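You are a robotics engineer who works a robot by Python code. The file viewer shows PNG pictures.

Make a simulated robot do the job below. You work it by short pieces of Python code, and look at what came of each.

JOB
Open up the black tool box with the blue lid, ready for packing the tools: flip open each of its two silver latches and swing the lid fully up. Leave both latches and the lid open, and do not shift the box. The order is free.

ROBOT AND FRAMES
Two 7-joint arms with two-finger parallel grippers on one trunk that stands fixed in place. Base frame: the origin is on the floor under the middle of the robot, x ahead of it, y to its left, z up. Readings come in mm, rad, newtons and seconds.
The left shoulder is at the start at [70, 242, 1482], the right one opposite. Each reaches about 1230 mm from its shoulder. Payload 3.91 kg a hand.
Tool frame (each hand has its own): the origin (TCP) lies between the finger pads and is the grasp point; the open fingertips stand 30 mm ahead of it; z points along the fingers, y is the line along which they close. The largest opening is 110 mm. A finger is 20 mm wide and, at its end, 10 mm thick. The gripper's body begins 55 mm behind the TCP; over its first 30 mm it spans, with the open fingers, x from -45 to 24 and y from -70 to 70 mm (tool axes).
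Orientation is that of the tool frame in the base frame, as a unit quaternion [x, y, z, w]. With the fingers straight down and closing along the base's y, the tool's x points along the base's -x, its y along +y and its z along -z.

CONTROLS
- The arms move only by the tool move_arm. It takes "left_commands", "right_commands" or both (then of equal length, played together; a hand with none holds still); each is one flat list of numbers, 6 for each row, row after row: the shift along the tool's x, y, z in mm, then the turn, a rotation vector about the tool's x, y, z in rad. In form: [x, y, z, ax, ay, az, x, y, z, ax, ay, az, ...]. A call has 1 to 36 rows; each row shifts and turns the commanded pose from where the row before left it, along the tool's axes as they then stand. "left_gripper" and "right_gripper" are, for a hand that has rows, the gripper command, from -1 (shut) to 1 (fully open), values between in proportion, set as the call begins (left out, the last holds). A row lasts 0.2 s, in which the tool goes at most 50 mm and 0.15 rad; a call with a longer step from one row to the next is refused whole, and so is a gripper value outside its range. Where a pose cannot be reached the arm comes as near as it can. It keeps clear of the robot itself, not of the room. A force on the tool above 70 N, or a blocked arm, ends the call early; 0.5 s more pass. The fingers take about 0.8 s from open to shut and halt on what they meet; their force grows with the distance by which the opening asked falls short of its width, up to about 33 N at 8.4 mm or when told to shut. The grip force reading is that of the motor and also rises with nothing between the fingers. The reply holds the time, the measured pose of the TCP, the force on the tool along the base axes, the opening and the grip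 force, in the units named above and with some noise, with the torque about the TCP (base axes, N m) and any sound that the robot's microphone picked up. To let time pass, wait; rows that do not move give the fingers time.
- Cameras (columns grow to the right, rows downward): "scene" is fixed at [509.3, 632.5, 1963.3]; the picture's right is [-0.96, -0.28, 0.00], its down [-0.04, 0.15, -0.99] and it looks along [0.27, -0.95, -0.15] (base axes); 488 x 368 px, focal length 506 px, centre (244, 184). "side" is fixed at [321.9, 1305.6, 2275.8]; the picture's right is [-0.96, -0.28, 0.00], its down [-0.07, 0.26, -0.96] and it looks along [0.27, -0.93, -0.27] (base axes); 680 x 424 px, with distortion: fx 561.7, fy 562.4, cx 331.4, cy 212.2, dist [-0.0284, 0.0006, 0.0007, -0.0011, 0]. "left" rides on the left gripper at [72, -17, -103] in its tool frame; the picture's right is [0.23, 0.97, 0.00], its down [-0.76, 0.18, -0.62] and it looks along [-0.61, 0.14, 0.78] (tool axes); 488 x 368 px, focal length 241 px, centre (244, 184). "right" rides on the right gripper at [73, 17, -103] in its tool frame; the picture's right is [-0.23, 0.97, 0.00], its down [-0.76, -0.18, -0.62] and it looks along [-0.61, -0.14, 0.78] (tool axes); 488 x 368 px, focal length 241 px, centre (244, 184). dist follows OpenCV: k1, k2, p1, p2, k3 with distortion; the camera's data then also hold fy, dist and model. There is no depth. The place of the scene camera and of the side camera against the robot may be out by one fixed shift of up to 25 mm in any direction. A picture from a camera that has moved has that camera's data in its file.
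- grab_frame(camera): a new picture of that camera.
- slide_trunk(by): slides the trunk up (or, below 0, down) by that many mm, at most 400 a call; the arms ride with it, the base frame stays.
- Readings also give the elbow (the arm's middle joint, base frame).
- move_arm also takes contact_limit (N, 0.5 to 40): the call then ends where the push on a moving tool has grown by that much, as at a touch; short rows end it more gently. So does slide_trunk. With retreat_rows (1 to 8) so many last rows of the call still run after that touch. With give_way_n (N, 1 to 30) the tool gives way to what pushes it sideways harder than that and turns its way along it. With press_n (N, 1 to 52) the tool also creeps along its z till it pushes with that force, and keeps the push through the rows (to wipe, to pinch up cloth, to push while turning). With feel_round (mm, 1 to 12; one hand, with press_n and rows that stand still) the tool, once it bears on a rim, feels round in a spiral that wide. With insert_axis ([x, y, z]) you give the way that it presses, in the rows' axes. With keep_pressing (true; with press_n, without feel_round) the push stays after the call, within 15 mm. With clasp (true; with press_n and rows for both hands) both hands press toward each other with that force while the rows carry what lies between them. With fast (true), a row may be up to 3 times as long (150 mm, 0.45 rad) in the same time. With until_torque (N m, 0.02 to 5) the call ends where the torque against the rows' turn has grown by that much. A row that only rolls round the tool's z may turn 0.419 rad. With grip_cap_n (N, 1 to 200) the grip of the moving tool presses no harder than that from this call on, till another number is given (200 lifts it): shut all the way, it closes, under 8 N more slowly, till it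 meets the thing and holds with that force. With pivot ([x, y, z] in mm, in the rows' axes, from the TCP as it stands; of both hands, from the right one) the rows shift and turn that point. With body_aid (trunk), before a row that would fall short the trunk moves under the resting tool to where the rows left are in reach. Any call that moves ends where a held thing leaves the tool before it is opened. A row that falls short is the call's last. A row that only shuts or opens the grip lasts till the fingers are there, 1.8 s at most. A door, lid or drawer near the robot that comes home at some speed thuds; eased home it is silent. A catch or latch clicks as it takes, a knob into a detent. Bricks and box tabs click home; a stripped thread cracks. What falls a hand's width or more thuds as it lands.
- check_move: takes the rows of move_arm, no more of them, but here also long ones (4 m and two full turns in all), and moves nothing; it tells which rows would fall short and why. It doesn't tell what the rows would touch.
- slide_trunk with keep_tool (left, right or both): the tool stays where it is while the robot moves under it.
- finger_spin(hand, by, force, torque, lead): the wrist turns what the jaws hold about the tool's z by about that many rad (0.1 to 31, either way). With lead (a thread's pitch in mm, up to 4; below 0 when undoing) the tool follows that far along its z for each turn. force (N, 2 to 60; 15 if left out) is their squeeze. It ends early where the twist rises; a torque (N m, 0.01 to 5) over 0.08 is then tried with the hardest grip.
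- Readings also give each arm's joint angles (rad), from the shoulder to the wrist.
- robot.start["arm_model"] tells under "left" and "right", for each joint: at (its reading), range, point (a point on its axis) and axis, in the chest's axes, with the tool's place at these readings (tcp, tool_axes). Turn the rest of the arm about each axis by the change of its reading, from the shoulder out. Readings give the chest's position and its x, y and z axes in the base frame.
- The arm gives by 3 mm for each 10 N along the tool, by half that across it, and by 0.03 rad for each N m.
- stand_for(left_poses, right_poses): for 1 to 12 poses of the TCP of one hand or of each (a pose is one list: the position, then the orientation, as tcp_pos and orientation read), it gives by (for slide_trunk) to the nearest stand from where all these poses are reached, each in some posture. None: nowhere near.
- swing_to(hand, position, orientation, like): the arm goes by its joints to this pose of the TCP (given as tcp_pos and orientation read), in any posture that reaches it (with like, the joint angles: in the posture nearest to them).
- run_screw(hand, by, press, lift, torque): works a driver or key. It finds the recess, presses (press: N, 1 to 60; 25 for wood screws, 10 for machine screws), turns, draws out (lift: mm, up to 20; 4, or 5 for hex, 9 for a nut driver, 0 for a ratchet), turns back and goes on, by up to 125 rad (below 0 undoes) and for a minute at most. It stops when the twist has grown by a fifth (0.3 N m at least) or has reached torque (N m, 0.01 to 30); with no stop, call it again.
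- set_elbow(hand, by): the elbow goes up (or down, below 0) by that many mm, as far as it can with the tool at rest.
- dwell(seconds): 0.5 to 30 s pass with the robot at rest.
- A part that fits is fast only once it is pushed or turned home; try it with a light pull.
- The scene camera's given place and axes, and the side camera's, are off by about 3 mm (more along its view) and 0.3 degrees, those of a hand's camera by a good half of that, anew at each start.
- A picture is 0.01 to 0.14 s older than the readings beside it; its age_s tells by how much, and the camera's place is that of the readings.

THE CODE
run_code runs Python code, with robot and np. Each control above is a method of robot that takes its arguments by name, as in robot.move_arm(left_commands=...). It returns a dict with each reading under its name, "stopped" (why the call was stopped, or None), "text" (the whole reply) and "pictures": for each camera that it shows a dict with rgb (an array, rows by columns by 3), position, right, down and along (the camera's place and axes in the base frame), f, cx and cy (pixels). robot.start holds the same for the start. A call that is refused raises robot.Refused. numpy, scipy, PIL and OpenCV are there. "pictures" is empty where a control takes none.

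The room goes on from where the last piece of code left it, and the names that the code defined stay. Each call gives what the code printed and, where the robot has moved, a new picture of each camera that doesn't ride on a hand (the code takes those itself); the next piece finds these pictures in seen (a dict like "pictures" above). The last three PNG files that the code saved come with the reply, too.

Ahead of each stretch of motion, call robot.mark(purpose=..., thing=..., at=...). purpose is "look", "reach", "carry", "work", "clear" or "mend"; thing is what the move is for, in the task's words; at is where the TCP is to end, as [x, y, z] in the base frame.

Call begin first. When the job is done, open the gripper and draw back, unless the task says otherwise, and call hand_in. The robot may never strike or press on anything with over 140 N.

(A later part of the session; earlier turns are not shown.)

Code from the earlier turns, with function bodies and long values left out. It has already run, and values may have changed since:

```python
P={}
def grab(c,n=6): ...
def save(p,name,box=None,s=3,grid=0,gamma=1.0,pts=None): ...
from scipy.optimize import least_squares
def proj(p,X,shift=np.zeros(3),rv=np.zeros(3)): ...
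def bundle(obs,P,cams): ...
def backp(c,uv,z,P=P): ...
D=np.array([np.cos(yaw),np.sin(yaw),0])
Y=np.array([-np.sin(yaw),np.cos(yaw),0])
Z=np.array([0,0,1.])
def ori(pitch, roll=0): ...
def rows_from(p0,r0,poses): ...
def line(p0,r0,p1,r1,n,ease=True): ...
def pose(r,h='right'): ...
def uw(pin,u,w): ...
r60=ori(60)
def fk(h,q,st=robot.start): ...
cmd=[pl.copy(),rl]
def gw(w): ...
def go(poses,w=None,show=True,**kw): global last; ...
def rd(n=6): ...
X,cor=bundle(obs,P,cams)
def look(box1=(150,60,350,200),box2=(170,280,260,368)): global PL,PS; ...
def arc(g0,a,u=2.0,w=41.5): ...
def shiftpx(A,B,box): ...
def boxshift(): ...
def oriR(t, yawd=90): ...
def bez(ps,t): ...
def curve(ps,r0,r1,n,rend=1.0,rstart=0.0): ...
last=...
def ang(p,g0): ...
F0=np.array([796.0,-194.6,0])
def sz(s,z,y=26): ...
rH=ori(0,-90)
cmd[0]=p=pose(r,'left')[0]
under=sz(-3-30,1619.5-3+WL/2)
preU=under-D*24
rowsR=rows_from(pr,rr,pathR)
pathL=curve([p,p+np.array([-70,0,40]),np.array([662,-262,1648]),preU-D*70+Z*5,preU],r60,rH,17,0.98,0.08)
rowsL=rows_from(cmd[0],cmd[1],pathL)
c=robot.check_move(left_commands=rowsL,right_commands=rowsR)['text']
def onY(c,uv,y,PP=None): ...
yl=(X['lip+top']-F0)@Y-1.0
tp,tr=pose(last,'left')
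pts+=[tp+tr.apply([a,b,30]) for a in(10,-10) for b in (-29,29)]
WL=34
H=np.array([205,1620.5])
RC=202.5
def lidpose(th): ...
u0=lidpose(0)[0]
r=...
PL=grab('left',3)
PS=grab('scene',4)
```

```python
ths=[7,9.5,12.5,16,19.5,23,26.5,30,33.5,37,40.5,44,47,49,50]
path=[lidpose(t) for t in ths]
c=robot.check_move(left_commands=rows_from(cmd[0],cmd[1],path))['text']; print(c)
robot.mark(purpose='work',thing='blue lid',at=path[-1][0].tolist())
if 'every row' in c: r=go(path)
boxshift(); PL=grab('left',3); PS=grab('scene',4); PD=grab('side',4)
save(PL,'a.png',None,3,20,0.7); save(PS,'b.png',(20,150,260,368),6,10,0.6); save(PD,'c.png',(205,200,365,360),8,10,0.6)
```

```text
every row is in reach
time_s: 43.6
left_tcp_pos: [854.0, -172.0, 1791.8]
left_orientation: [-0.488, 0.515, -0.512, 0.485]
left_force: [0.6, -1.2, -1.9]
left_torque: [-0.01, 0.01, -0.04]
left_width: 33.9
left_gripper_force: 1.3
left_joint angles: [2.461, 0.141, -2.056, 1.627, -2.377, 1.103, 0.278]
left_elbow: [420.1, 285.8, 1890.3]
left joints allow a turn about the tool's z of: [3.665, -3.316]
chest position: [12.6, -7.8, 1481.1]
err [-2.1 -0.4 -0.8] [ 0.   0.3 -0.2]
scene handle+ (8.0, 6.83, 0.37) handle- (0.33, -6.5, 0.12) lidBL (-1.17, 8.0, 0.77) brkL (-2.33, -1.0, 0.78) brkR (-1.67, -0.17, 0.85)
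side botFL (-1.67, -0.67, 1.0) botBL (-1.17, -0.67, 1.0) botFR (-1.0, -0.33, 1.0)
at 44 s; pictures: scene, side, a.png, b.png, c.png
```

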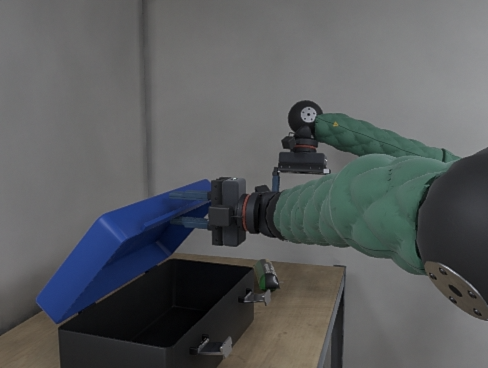

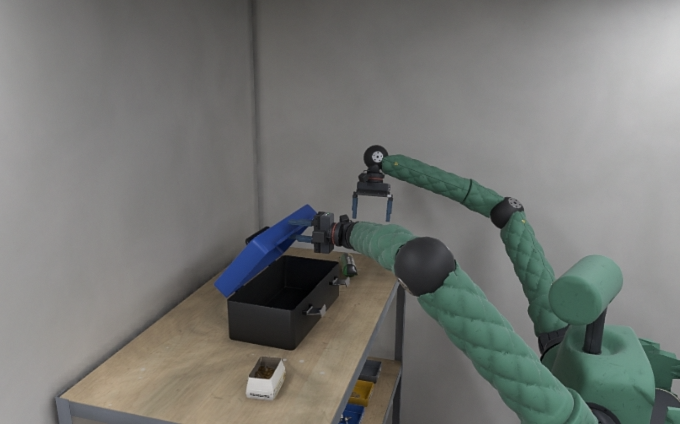

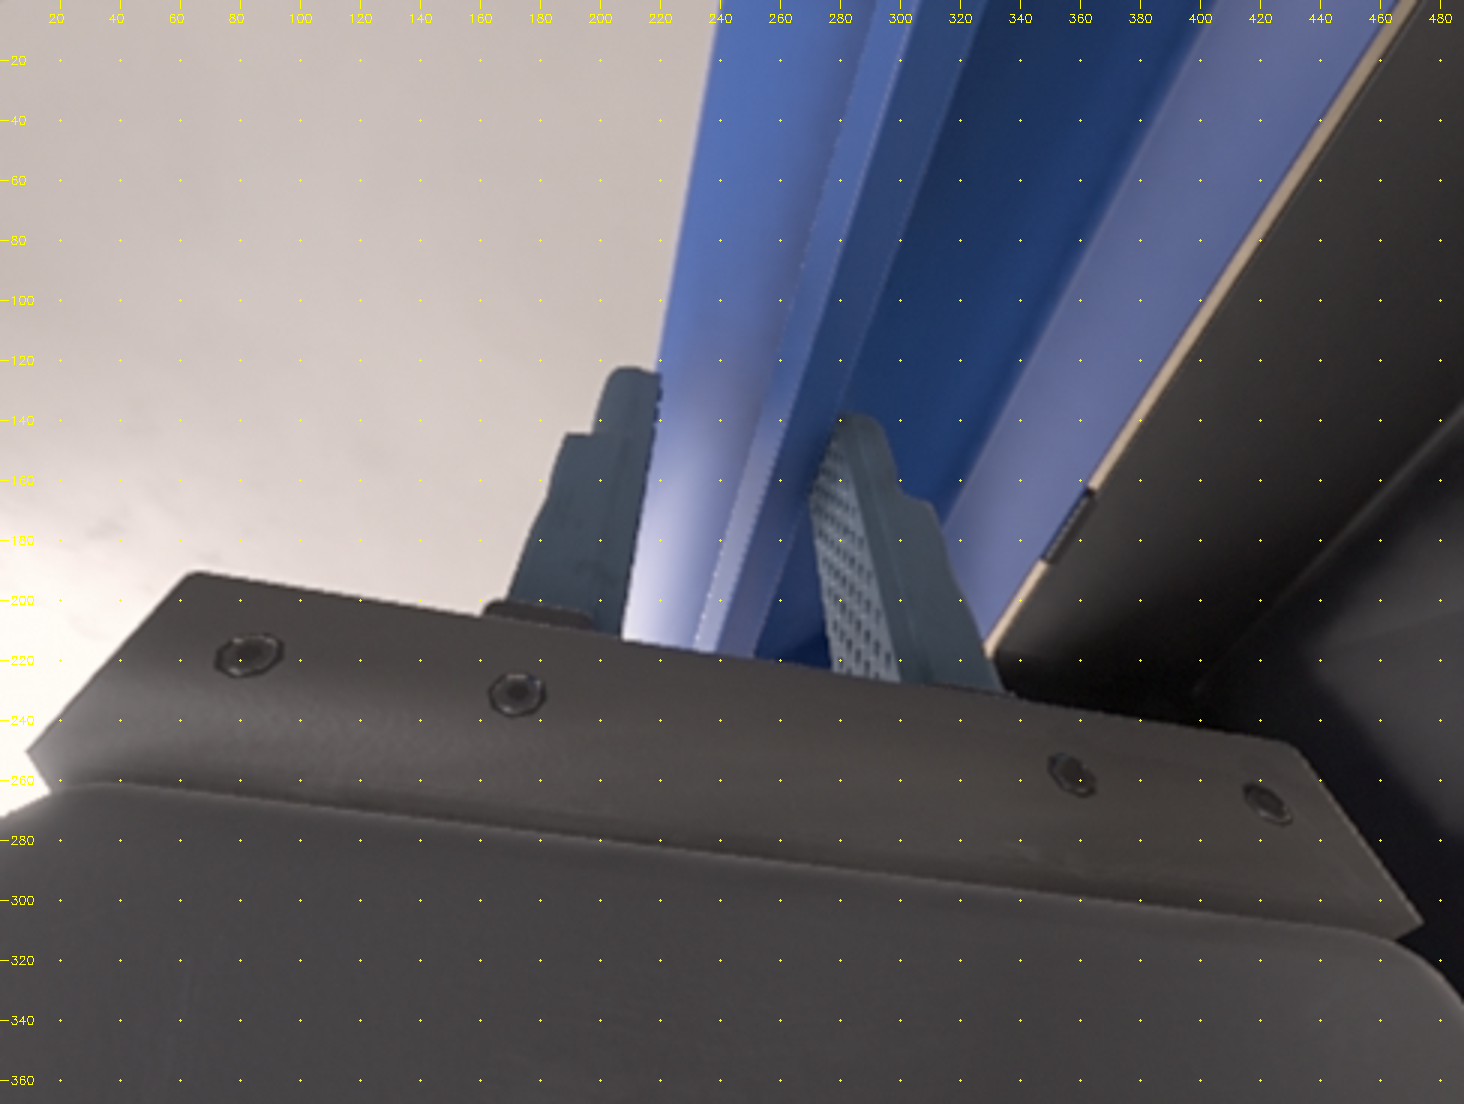

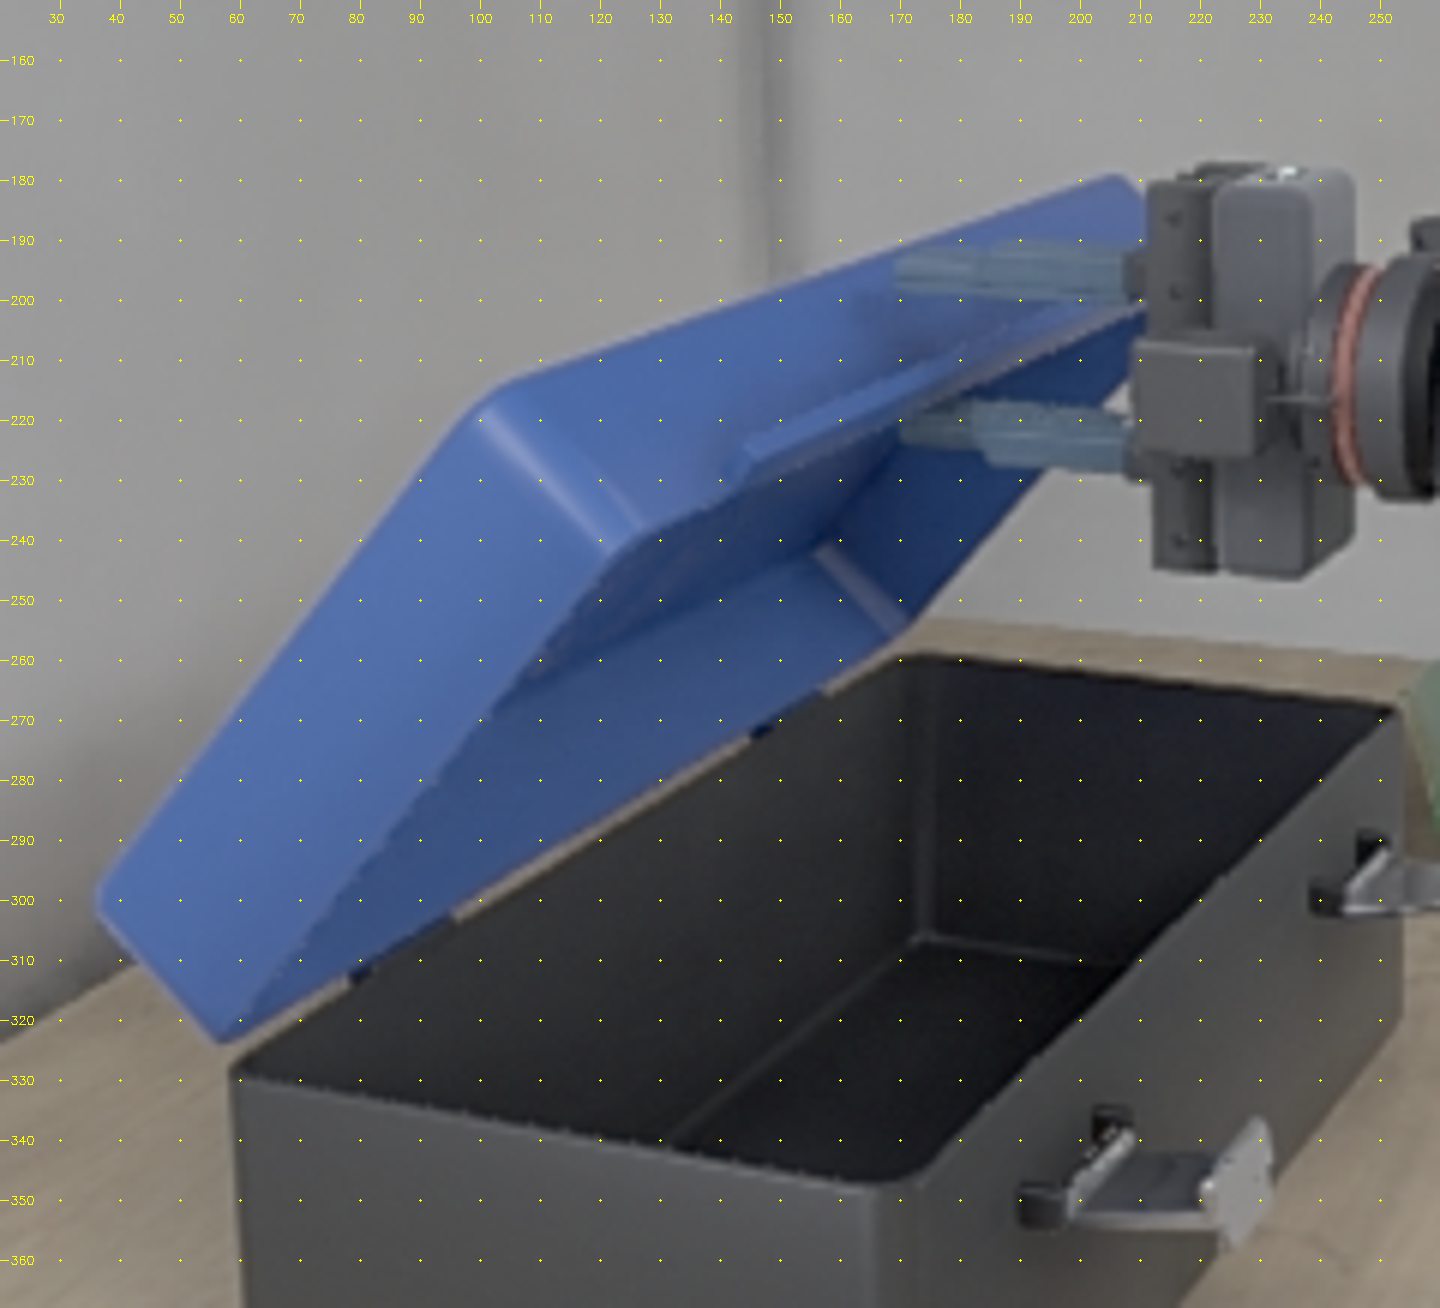

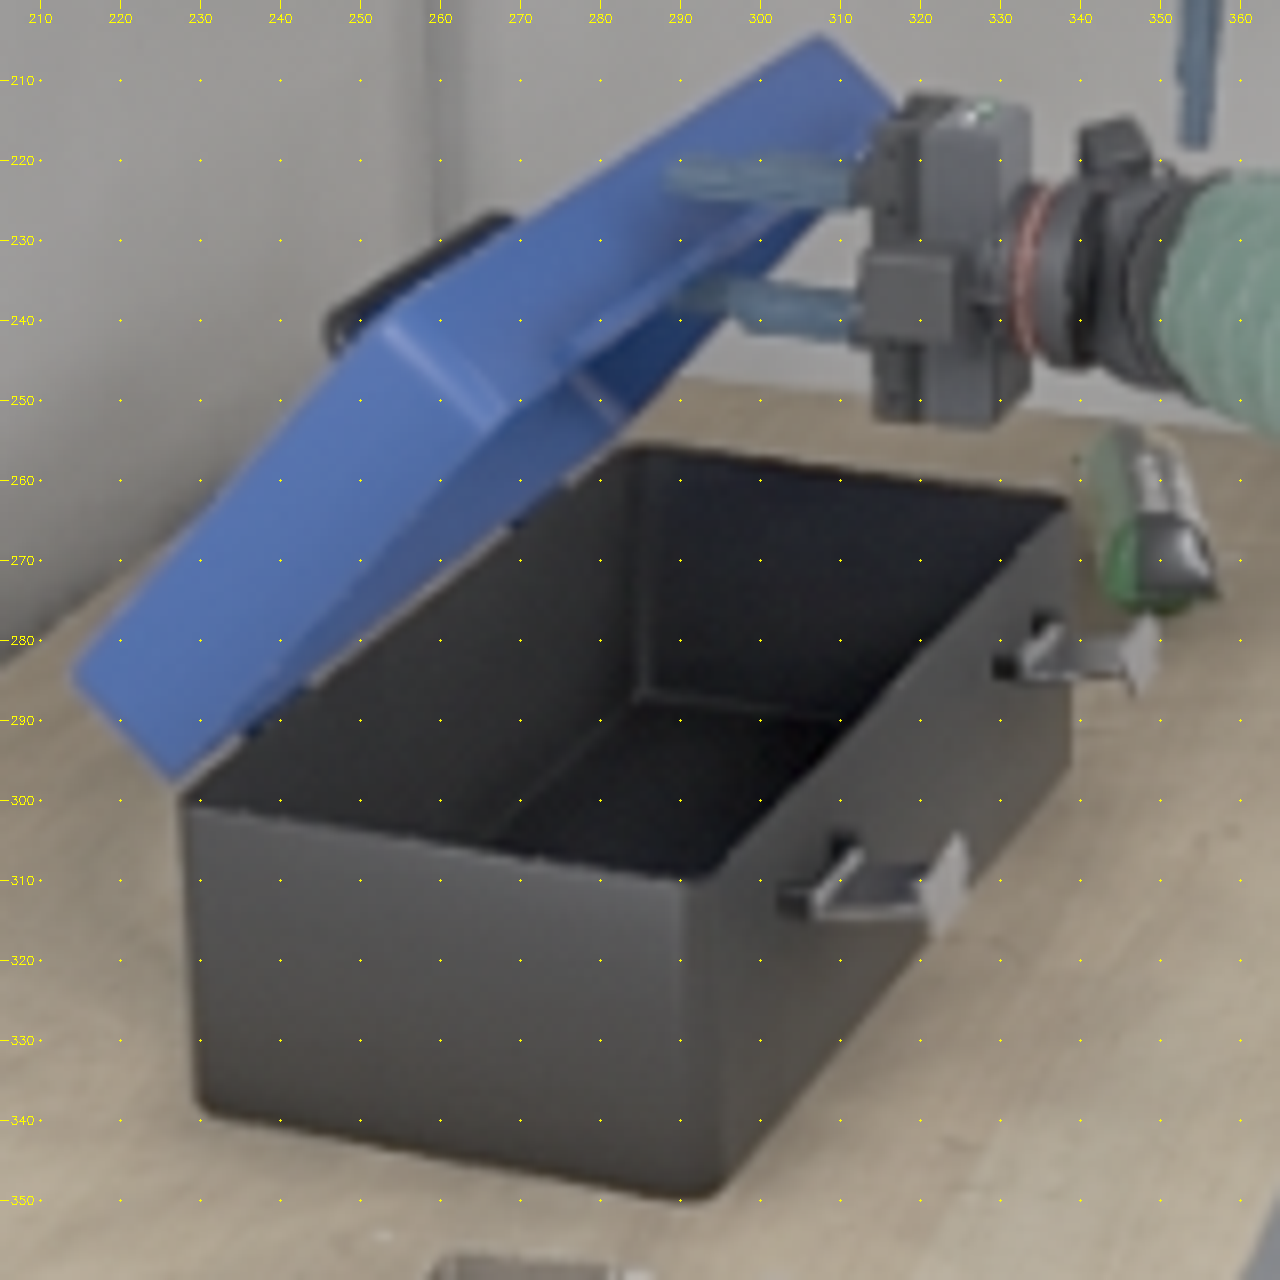

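```python
P['left3']=PL
for n,uv,y in [('lid front rim corner',(122.5,243),197),('lid rear rim corner',(56.3,324.5),197),('lid rear top',(35,300.5),197),('lid front top',(100,215.5),197),('body rear top',(57.8,329),197),('body front top',(170,349.8),197),('lip outer bot',(146.8,228.5),147),('lip outer top',(144,225),147),('hinge end',(78.5,313),140)]:
    print(n,onY('scene',uv,y))
tp,tr=pose(last,'left'); d=tp-F0; print('lower tip s,z',d@D+30,d[2]-17,'y',d@Y)
def lidpt(r,n,th,H): 
    a=np.radians(th); return H+r*np.array([-np.cos(a),np.sin(a)])+n*np.array([np.sin(a),np.cos(a)])
qW=oriR(25,90); zW=qW.apply([0,0,1])
gW=sz(3,1603,-163)-zW*30
pr,rr=pose(last,'right')
pathR=curve([pr,gW-zW*110,gW-zW*35],rr,qW,7)
for q,o in pathR:
    t=q+o.apply([0,0,30])-F0; print(round(t@D),round(t@Y),round(t[2]))
print(robot.check_move(right_commands=rows_from(pr,rr,pathR+[(gW,qW)]))['text'])
save(PS,'b.png',(110,180,220,260),12,10,0.7)
```

```text
lid front rim corner [  78.8 1773.6]
lid rear rim corner [ 206.5 1628.8]
lid rear top [ 245.4 1663.7]
lid front top [ 115.3 1812.1]
body rear top [ 204.1 1621.5]
body front top [   5.7 1619.2]
lip outer bot [  66.9 1784.5]
lip outer top [  71.6 1789.7]
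hinge end [ 207.8 1624.7]
lower tip s,z 86.7707847965208 1774.8 y 25.531118142124576
-50 -342 1722
-39 -313 1716
-25 -278 1706
-13 -242 1692
-3 -210 1673
2 -188 1651
3 -178 1635
every row is in reach
at 44 s; pictures: scene, side, b.png
```

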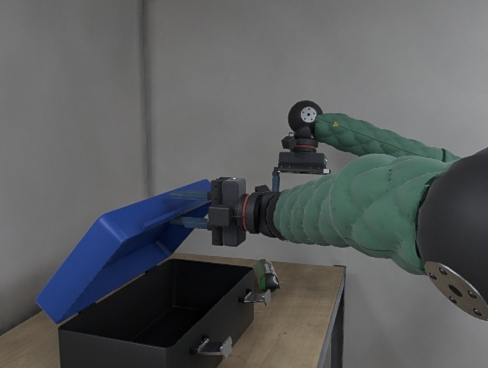

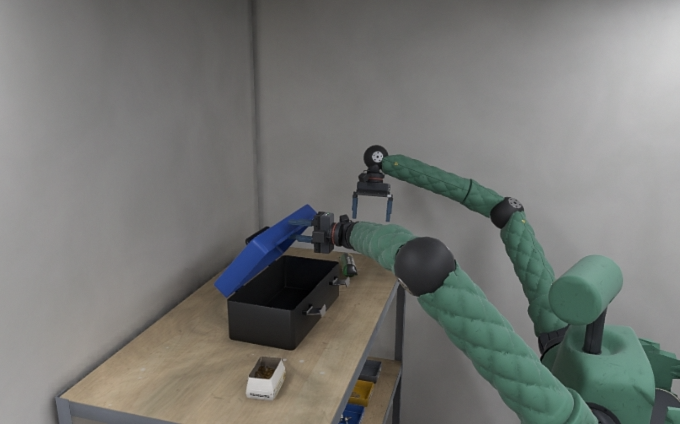

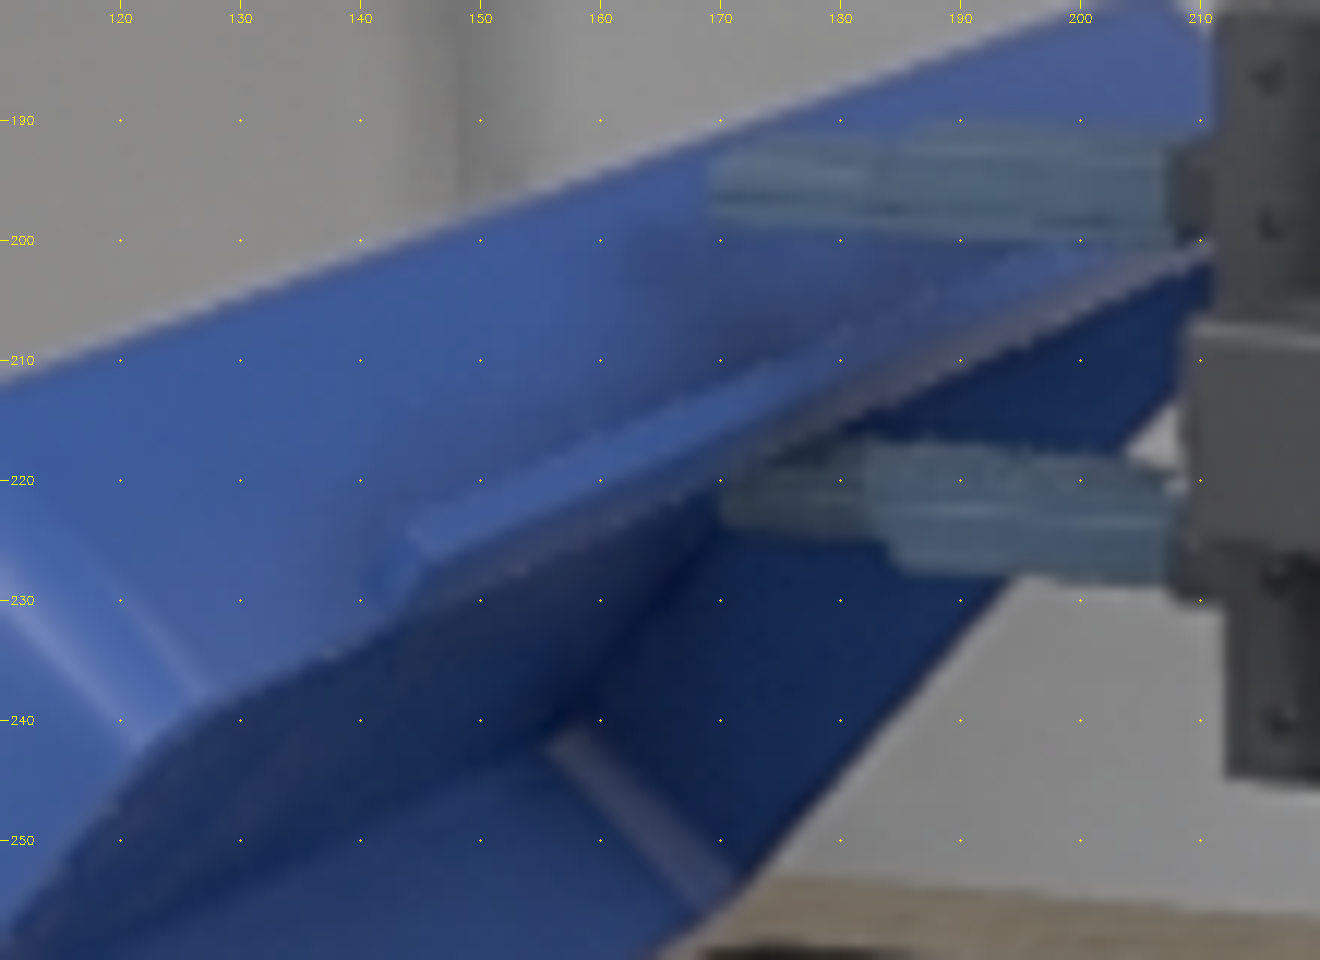

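```python
robot.mark(purpose='reach',thing='front wall of the tool box, to steady the box',at=gW.tolist())
last=robot.move_arm(right_commands=rows_from(pr,rr,pathR),right_gripper=gw(26)); print(last['text']); print(pathR[-1][0])
PR=grab('right',3); P['right2']=PR
tp,tr=pose(last,'right')
pts=[sz(3,1620,y) for y in range(-200,-100,10)]+[tp+tr.apply([a,b,30]) for a in(10,-10) for b in (-13,13)]
save(PR,'a.png',None,3,20,0.6,pts=proj(PR,pts))
```

```text
time_s: 45.3
left_tcp_pos: [855.7, -170.0, 1791.8]
left_orientation: [-0.488, 0.514, -0.512, 0.486]
left_force: [1.1, 1.5, -3.3]
left_torque: [-0.01, 0.04, 0.03]
left_width: 33.9
left_gripper_force: 1.8
left_joint angles: [2.463, 0.138, -2.054, 1.627, -2.377, 1.107, 0.278]
left_elbow: [424.1, 287.9, 1891.8]
right_tcp_pos: [791.8, -381.5, 1660.7]
right_orientation: [0.712, 0.67, 0.155, -0.143]
right_force: [0.2, -0.2, -0.4]
right_torque: [-0.02, 0.01, -0.02]
right_width: 25.9
right_gripper_force: 0.0
right_joint angles: [-0.675, 2.251, 0.927, 1.494, -0.705, 1.494, -1.037]
right_elbow: [314.5, -642.9, 1753.5]
right joints allow a turn about the tool's z of: [4.363, -2.094]
trunk travel left (down, up): [-927.0, 13.0]
chest position: [14.0, -5.5, 1482.5]
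chest axes: [[1.0, 0.0001, -0.0097], [-0.0001, 1.0, 0.0038], [0.0097, -0.0038, 0.9999]]
[ 789.3 -385.  1661.9]
at 45 s; pictures: scene, side, a.png
```

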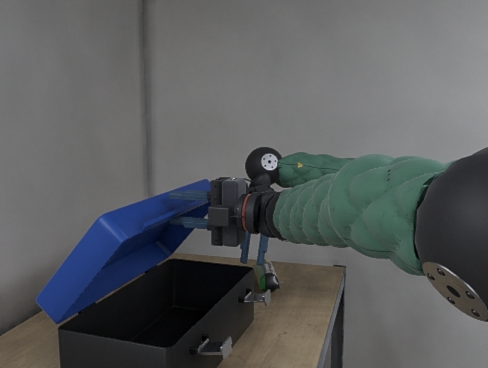

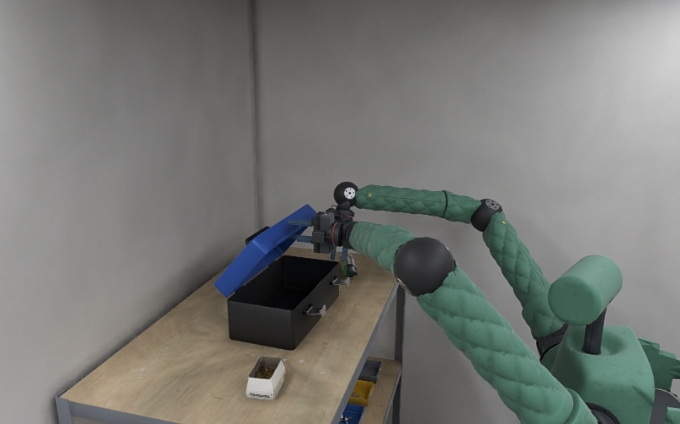

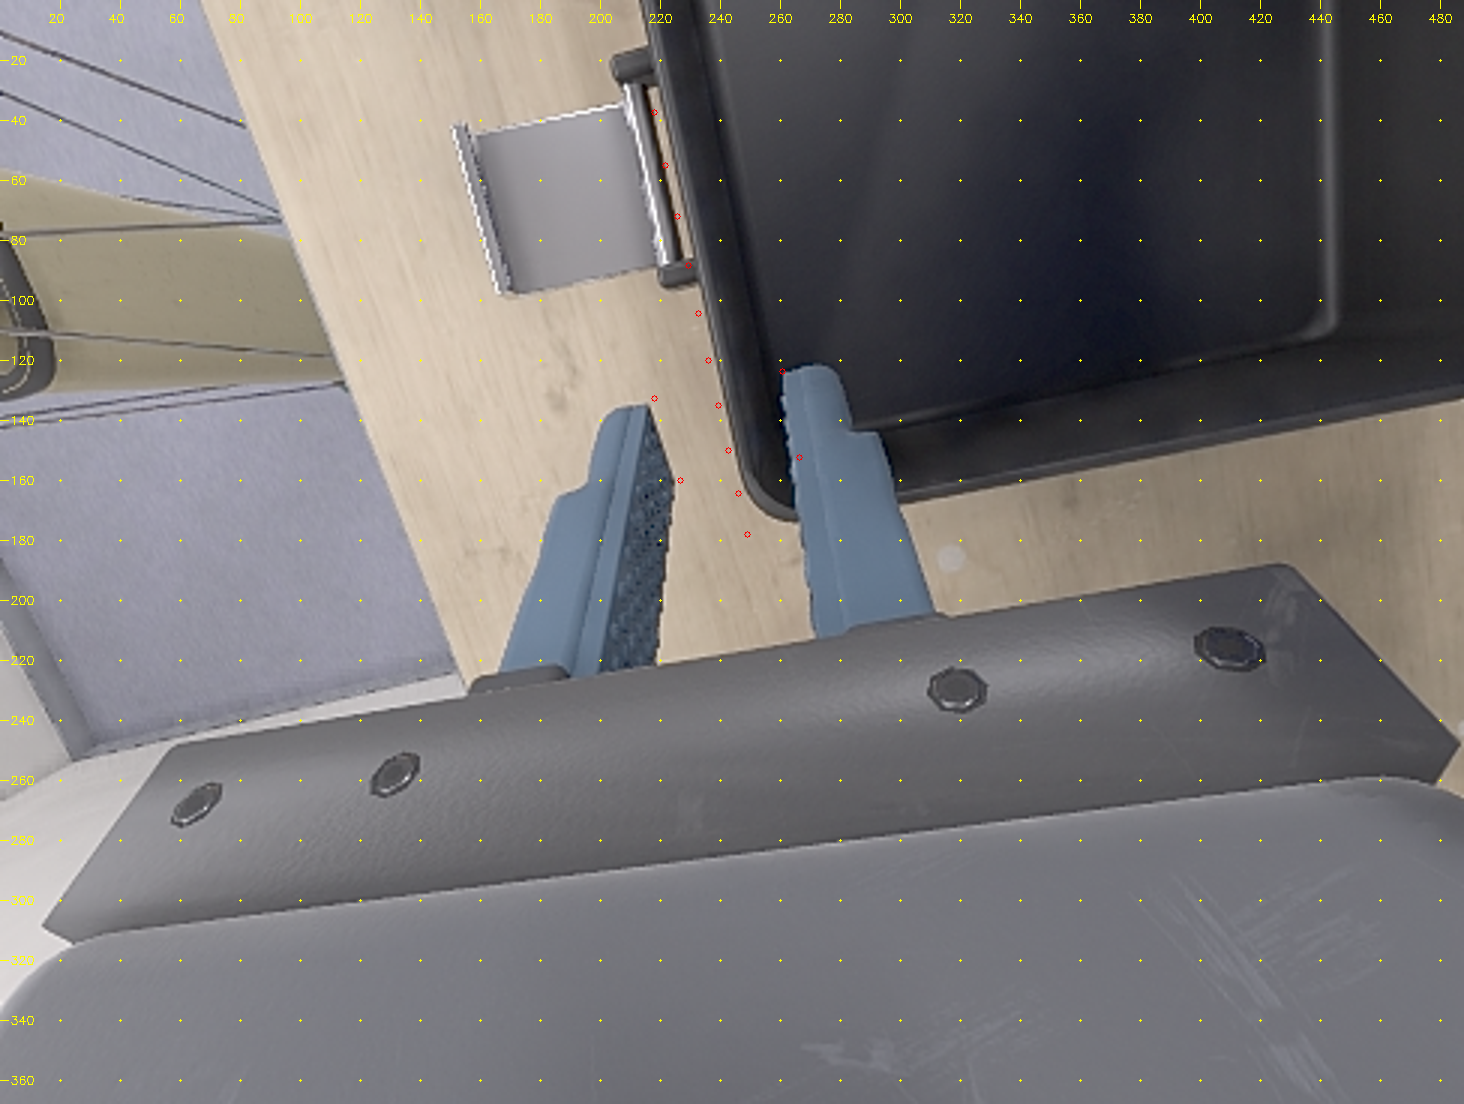

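```python
pr,rr=pose(last,'right')
pc=PR['position']-rr.apply([73,17,-103]); print(pc,pr)
gW=sz(4.0,1603,-161)-zW*30
robot.mark(purpose='reach',thing='front wall of the tool box, to steady the box',at=gW.tolist())
p0=(pc+pr)/2
last=robot.move_arm(right_commands=rows_from(p0,qW,line(p0,qW,gW,qW,4)))
print(last['right_tcp_pos'],gW,last['right_force'],last['left_force'],last['stopped'])
if not last['stopped'] and np.linalg.norm(last['right_force'])<3:
    pr=pose(last,'right')[0]; e=D*((gW-pr)@D)
    last=robot.move_arm(right_commands=rows_from(pr,qW,[(pr+e,qW)]) if np.linalg.norm(e)>1 else [0.]*6,right_gripper=-1,grip_cap_n=25)
    print(last['text'])
boxshift()
PR=grab('right',3); PS=grab('scene',4)
save(PR,'a.png',None,3,20,0.6); save(PS,'b.png',(110,180,220,260),12,10,0.7)
```

```text
[ 792.4 -383.  1659.1] [ 791.8 -381.5 1660.7]
[790.1, -370.0, 1633.5] [ 791.1 -368.3 1630.2] [0.0, -0.5, 0.8] [1.9, 0.2, -3.3] None
time_s: 47.7
left_tcp_pos: [855.4, -170.2, 1792.0]
left_orientation: [-0.488, 0.514, -0.512, 0.486]
left_force: [0.1, -0.5, -1.6]
left_mean force: [0.15, 0.39, -2.1]
left_torque: [0.02, 0.02, -0.02]
left_width: 34.1
left_gripper_force: 0.7
left_joint angles: [2.463, 0.138, -2.054, 1.627, -2.377, 1.107, 0.279]
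left_elbow: [420.2, 284.6, 1893.1]
right_tcp_pos: [790.9, -370.8, 1631.6]
right_orientation: [0.712, 0.669, 0.154, -0.145]
right_force: [2.1, 0.6, -0.1]
right_mean force: [1.14, 0.31, 0.04]
right_torque: [-0.01, -0.05, -0.05]
right_width: 3.9
right_gripper_force: 25.3
right_joint angles: [-0.689, 2.243, 0.911, 1.543, -0.714, 1.44, -1.026]
right_elbow: [315.1, -647.6, 1747.1]
right joints allow a turn about the tool's z of: [4.363, -2.094]
trunk travel left (down, up): [-927.0, 13.0]
chest position: [14.1, -5.4, 1482.5]
chest axes: [[1.0, 0.0001, -0.0097], [0.0, 1.0, 0.0038], [0.0097, -0.0038, 0.9999]]
scene handle+ (8.0, 7.5, 0.37) handle- (-0.33, -4.5, 0.11) lidBL (-0.67, 8.0, 0.77) brkL (-2.0, -0.83, 0.78) brkR (-0.83, 0.0, 0.86)
side botFL (-1.33, -0.67, 1.0) botBL (-0.83, -0.67, 1.0) botFR (-0.17, -0.5, 1.0)
at 48 s; pictures: scene, side, a.png, b.png
```

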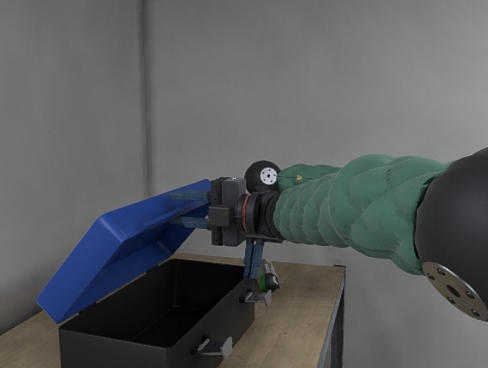

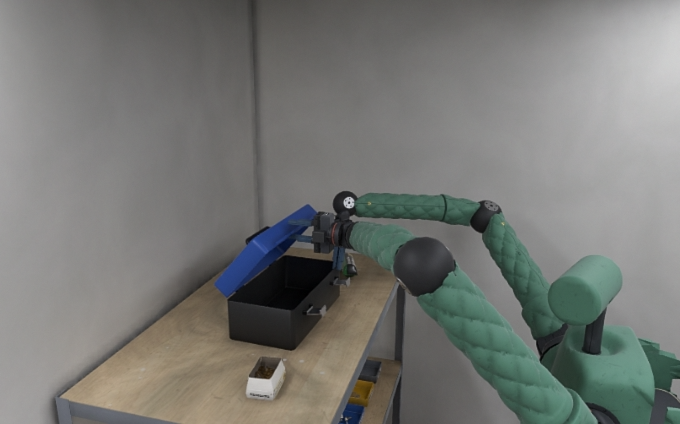

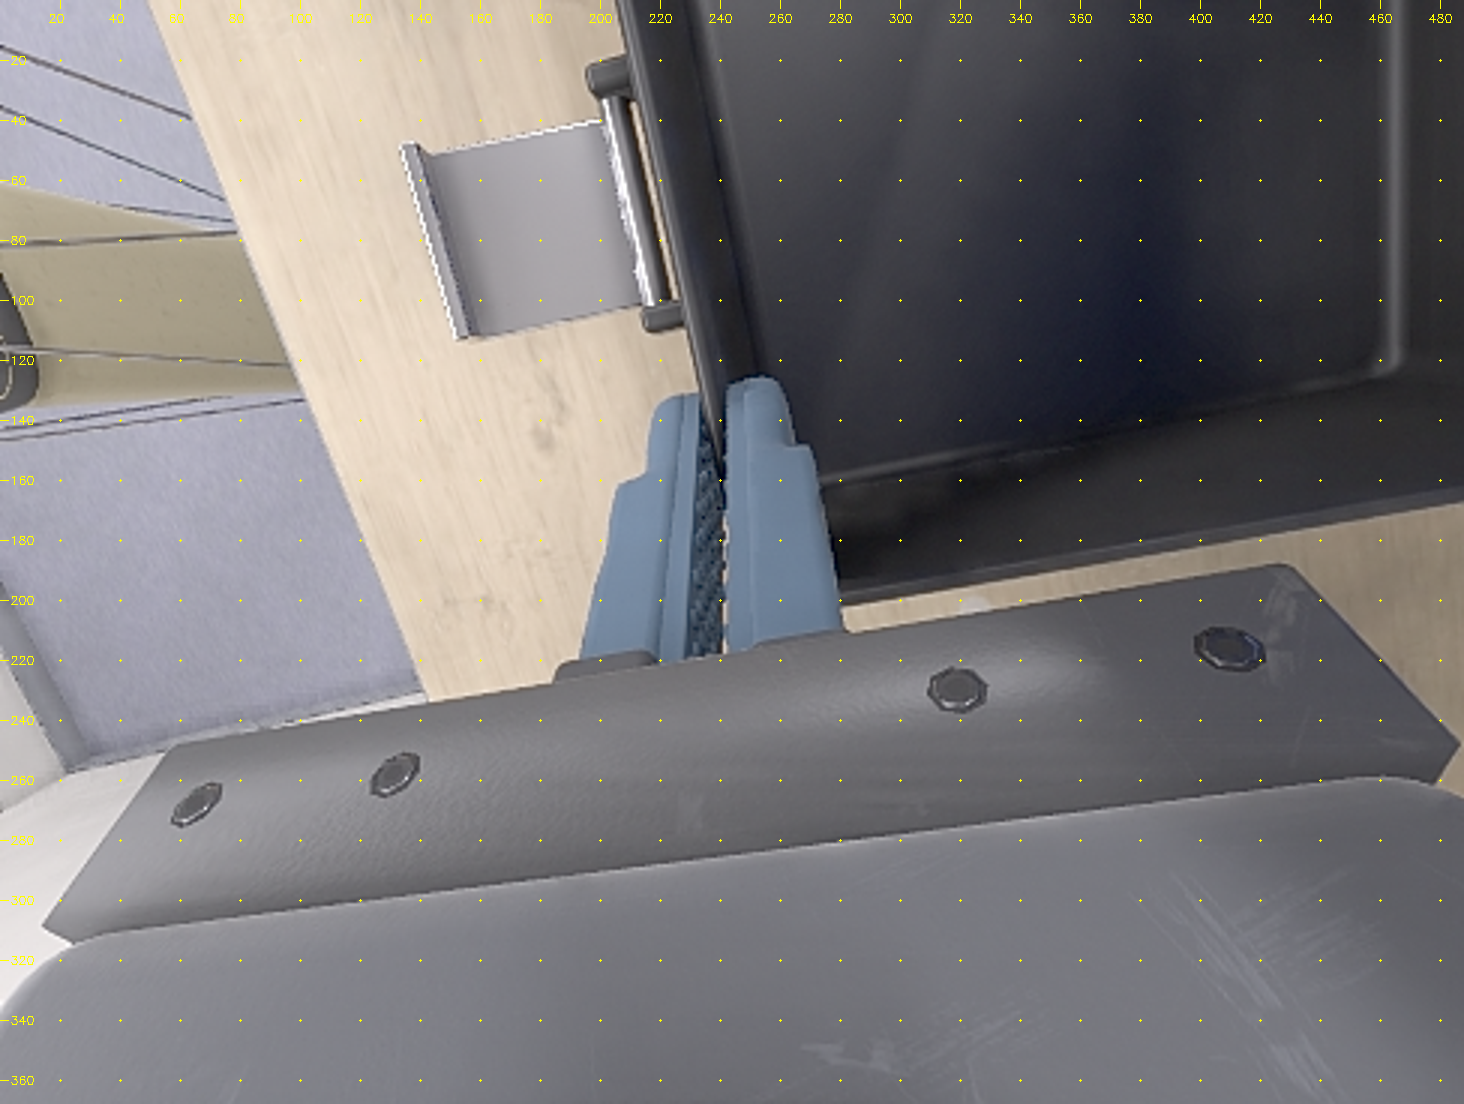

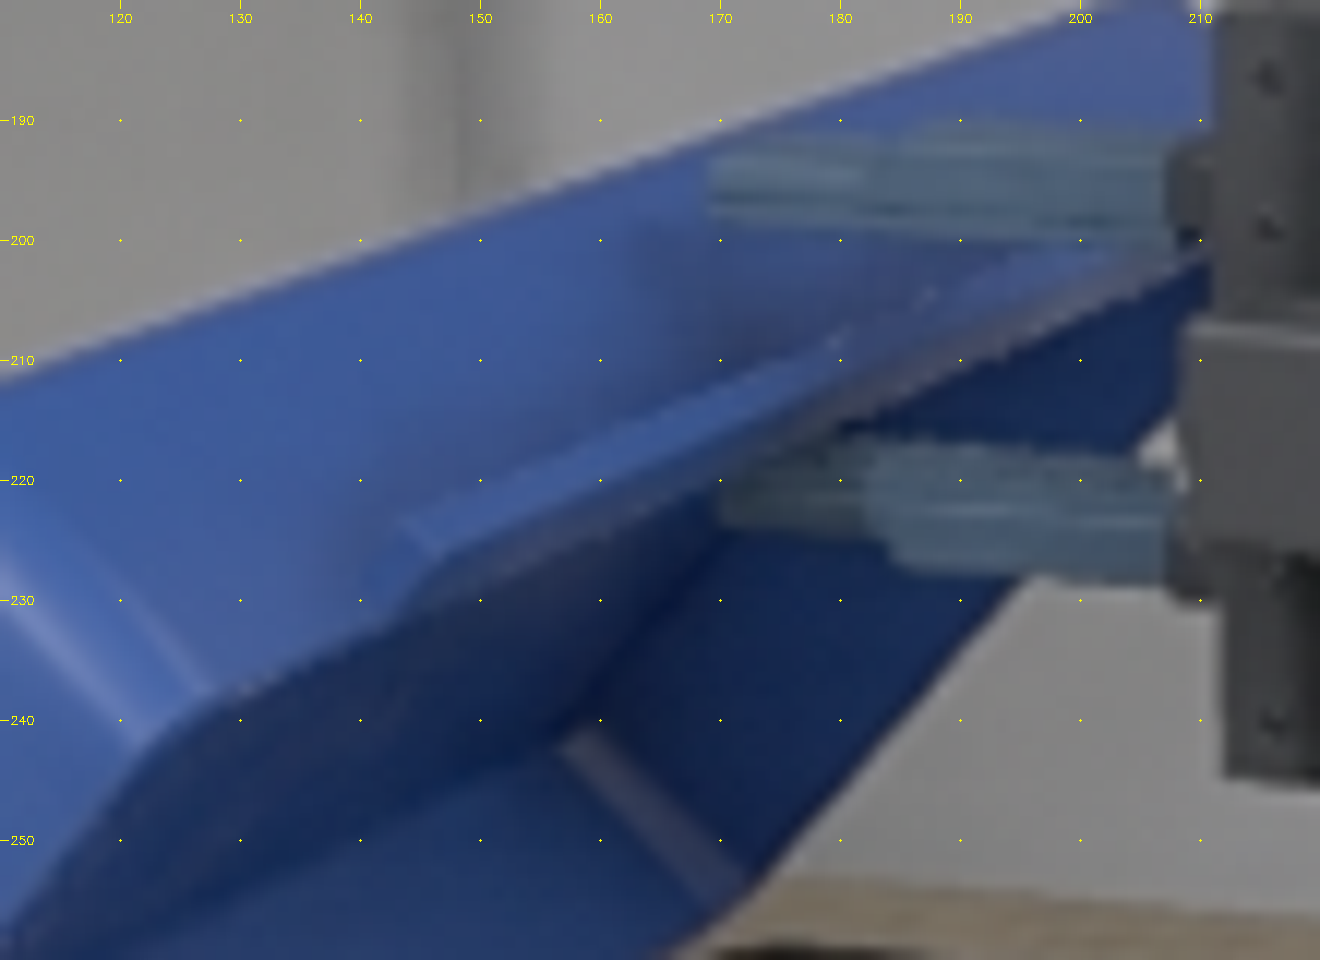

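```python
cmd[0]=pose(last,'left')[0]; p=cmd[0].copy()
e=D*1.2-Z*10.5
robot.mark(purpose='work',thing='blue lid',at=(p+e).tolist())
r=go([(p+e*k,rH) for k in (0.38,0.74,1,1,1)],w=9,grip_cap_n=10)
print(r['right_force'])
boxshift(); PL=grab('left',3); PS=grab('scene',4)
save(PL,'a.png',(180,80,340,240),7,10,0.7); save(PS,'b.png',(110,180,220,260),12,10,0.7)
H=np.array([209.5,1620.]); TH0=48.0
p1=pose(last,'left')[0]
def M(th): q=lidpt(211,3,th,H); return sz(q[0],q[1],(p1-F0)@Y)
off=rH.inv().apply(p1-M(TH0)); print('off',off)
def lid2(th,k=0.45):
    o=ori(k*(th-TH0),-90); return M(th)+o.apply(off),o
for k in (0.45,0.35):
    path=[lid2(t,k) for t in np.arange(51,124,3)]
    print(k,robot.check_move(left_commands=rows_from(p1,rH,path))['text'])
```

```text
time_s: 49.3
left_tcp_pos: [856.1, -170.9, 1782.1]
left_orientation: [0.485, -0.513, 0.514, -0.487]
left_force: [-0.4, -0.3, 0.1]
left_mean force: [-1.1, 0.35, 0.03]
left_torque: [-0.13, 0.01, -0.07]
left_width: 16.7
left_gripper_force: 5.9
left_joint angles: [2.45, 0.136, -2.058, 1.635, -2.402, 1.115, 0.297]
left_elbow: [427.8, 282.9, 1887.1]
left joints allow a turn about the tool's z of: [3.665, -3.316]
chest position: [12.0, -6.1, 1482.7]
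err [-0.5 -0.6  0.6] [ 0.1 -0.2 -0.2]
[1.2, 0.7, 0.9]
scene handle+ (8.0, 7.67, 0.37) handle- (-8.0, -8.0, 0.12) lidBL (0.0, 8.0, 0.77) brkL (-1.17, -0.67, 0.78) brkR (-0.5, -0.17, 0.85)
side botFL (-1.0, -0.5, 1.0) botBL (-0.5, -0.67, 1.0) botFR (0.0, -0.33, 1.0)
off [ -0.   -3.3 -11.7]
0.45 left hand would fall short: row 23, 24, 25 (row 23: the arm is stretched; short by 10.0 mm and 0.017 rad; no clear posture reaches the last pose from here; with body_aid the robot looks for a place from which the rows are in reach)
0.35 left hand would fall short: row 25 (row 25: the arm is stretched; short by 9.0 mm and 0.017 rad; no clear posture reaches the last pose from here; with body_aid the robot looks for a place from which the rows are in reach)
at 49 s; pictures: scene, side, a.png, b.png
```

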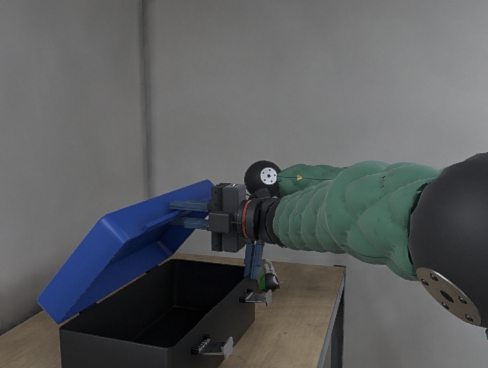

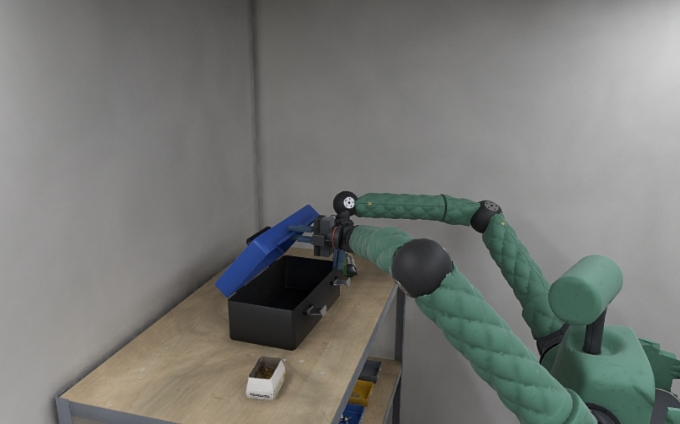

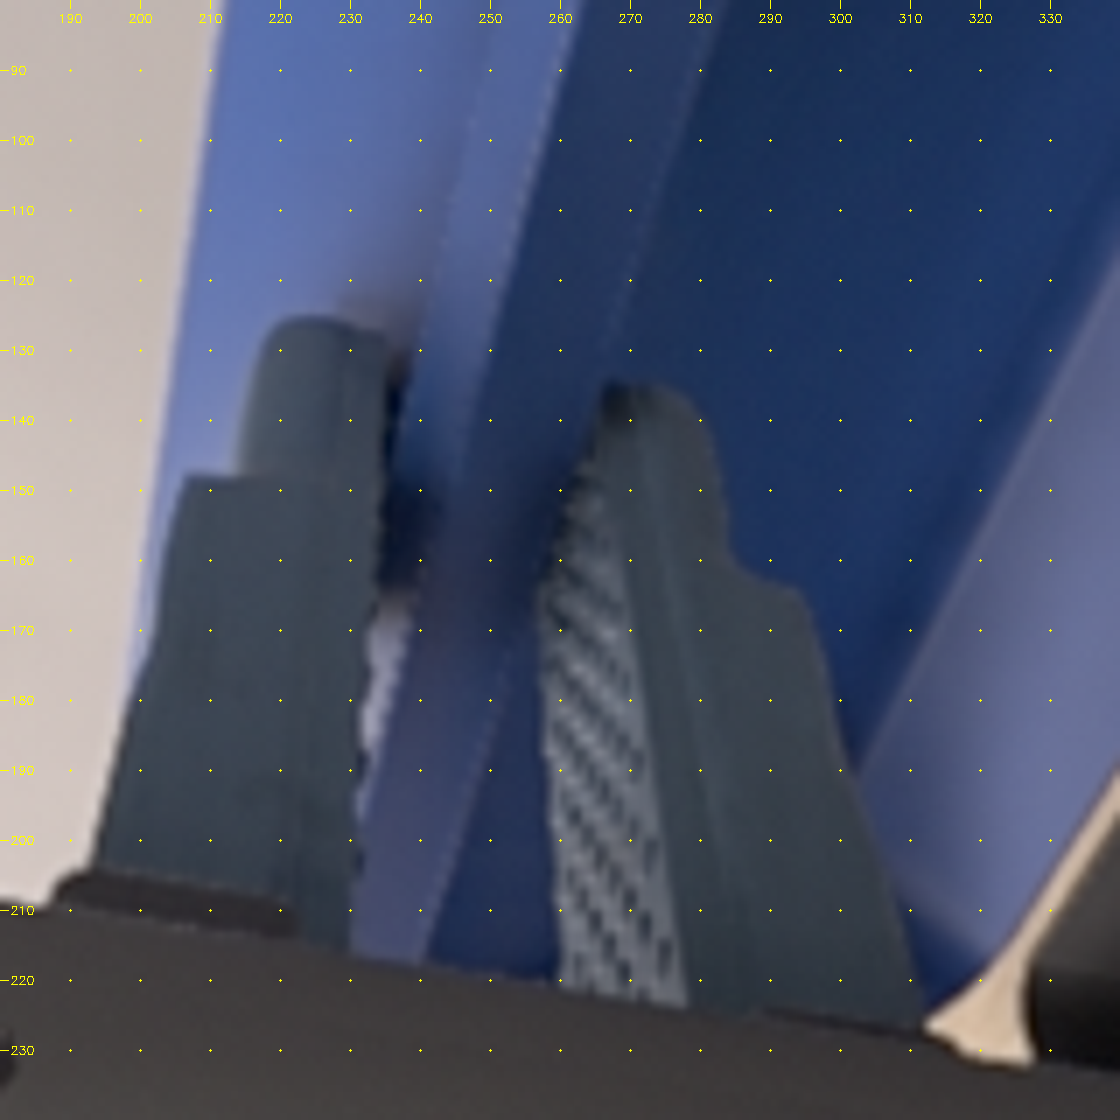

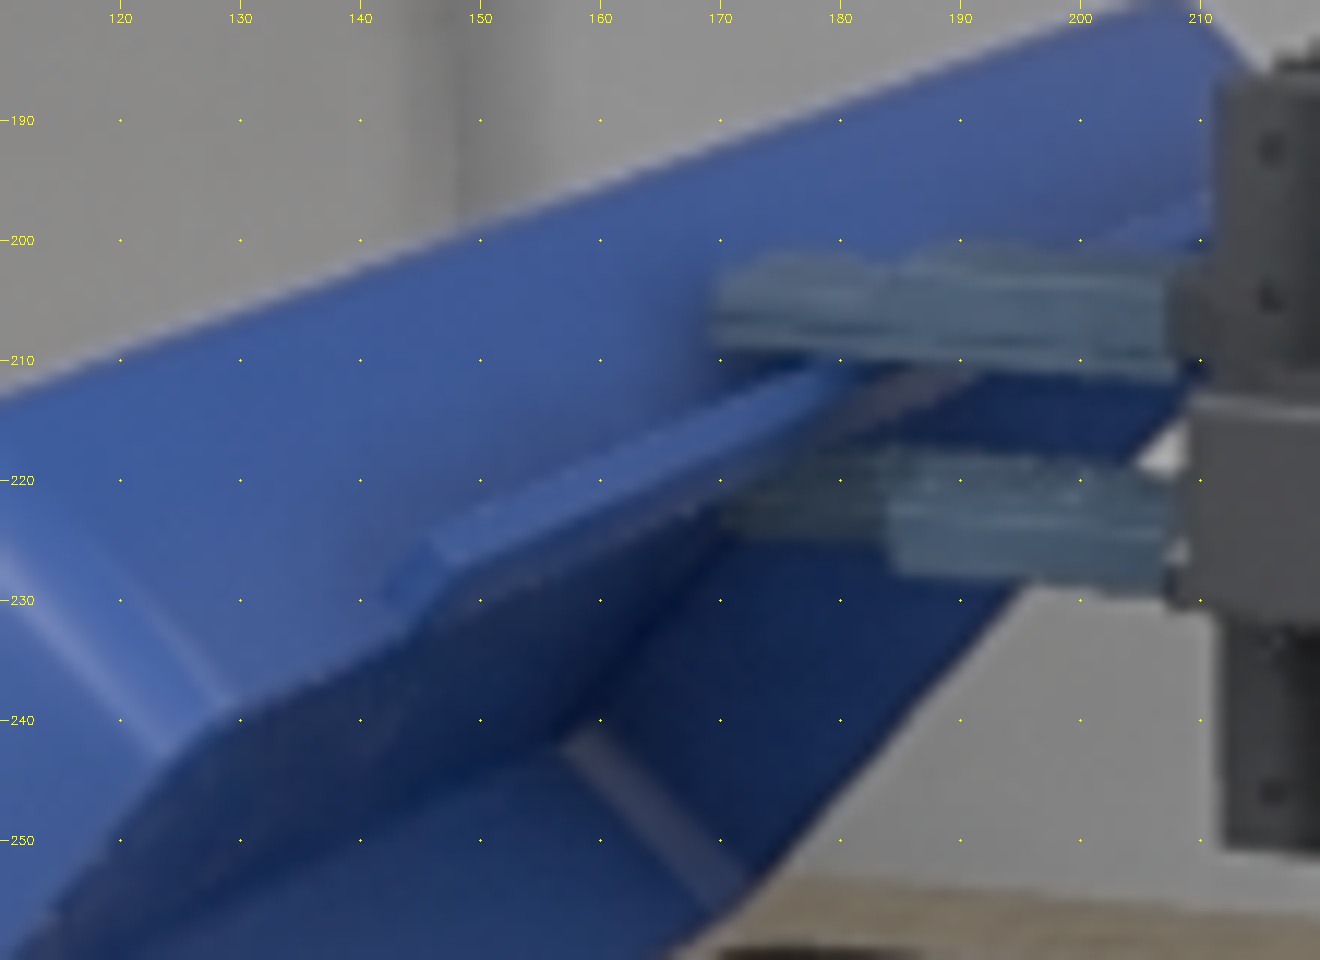

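```python
H=np.array([209.,1620.]); TH0=49.3
off=rH.inv().apply(p1-M(TH0)); print('off',off)
cmd[0]=p1.copy()
K=0.40
path=[lid2(t,K) for t in [51,53.5,56.5,60,63.5,67,70.5,74,77.5,81,84,86.5,88]]
robot.mark(purpose='work',thing='blue lid',at=lid2(105,K)[0].tolist())
r=go(path,w=0,grip_cap_n=10)
print(r['right_force'],r['right_tcp_pos'])
def look2():
    global PL,PS,PD
    boxshift(); PL=grab('left',3); PS=grab('scene',4); PD=grab('side',4)
    save(PL,'a.png',(180,80,340,240),6,10,0.7); save(PS,'b.png',(0,120,280,368),5,10,0.6); save(PD,'c.png',(170,180,365,360),7,10,0.6)
look2()
```

```text
off [  0.   -0.2 -14.9]
time_s: 52.3
left_tcp_pos: [987.5, -178.4, 1836.7]
left_orientation: [-0.546, 0.578, -0.441, 0.416]
left_force: [0.6, -4.3, 5.5]
left_torque: [0.04, -0.02, -0.04]
left_width: 17.1
left_gripper_force: 11.2
left_joint angles: [2.335, 0.033, -2.004, 1.124, -1.937, 0.92, -0.258]
left_elbow: [469.9, 227.8, 1846.4]
left joints allow a turn about the tool's z of: [2.793, -3.84]
chest position: [14.2, -6.8, 1481.5]
err [ 0.  -0.8  1.6] [-0.  -0.1 -0.4]
[0.9, 2.3, 0.5] [790.5, -370.9, 1631.6]
scene handle+ (8.0, 7.5, 0.35) handle- (-5.0, -8.0, 0.25) lidBL (-0.17, 8.0, 0.77) brkL (-1.33, -0.67, 0.74) brkR (-0.67, 0.0, 0.82)
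side botFL (-1.0, -0.5, 1.0) botBL (-0.5, -0.67, 1.0) botFR (-0.17, -0.33, 1.0)
at 52 s; pictures: scene, side, a.png, b.png, c.png
```

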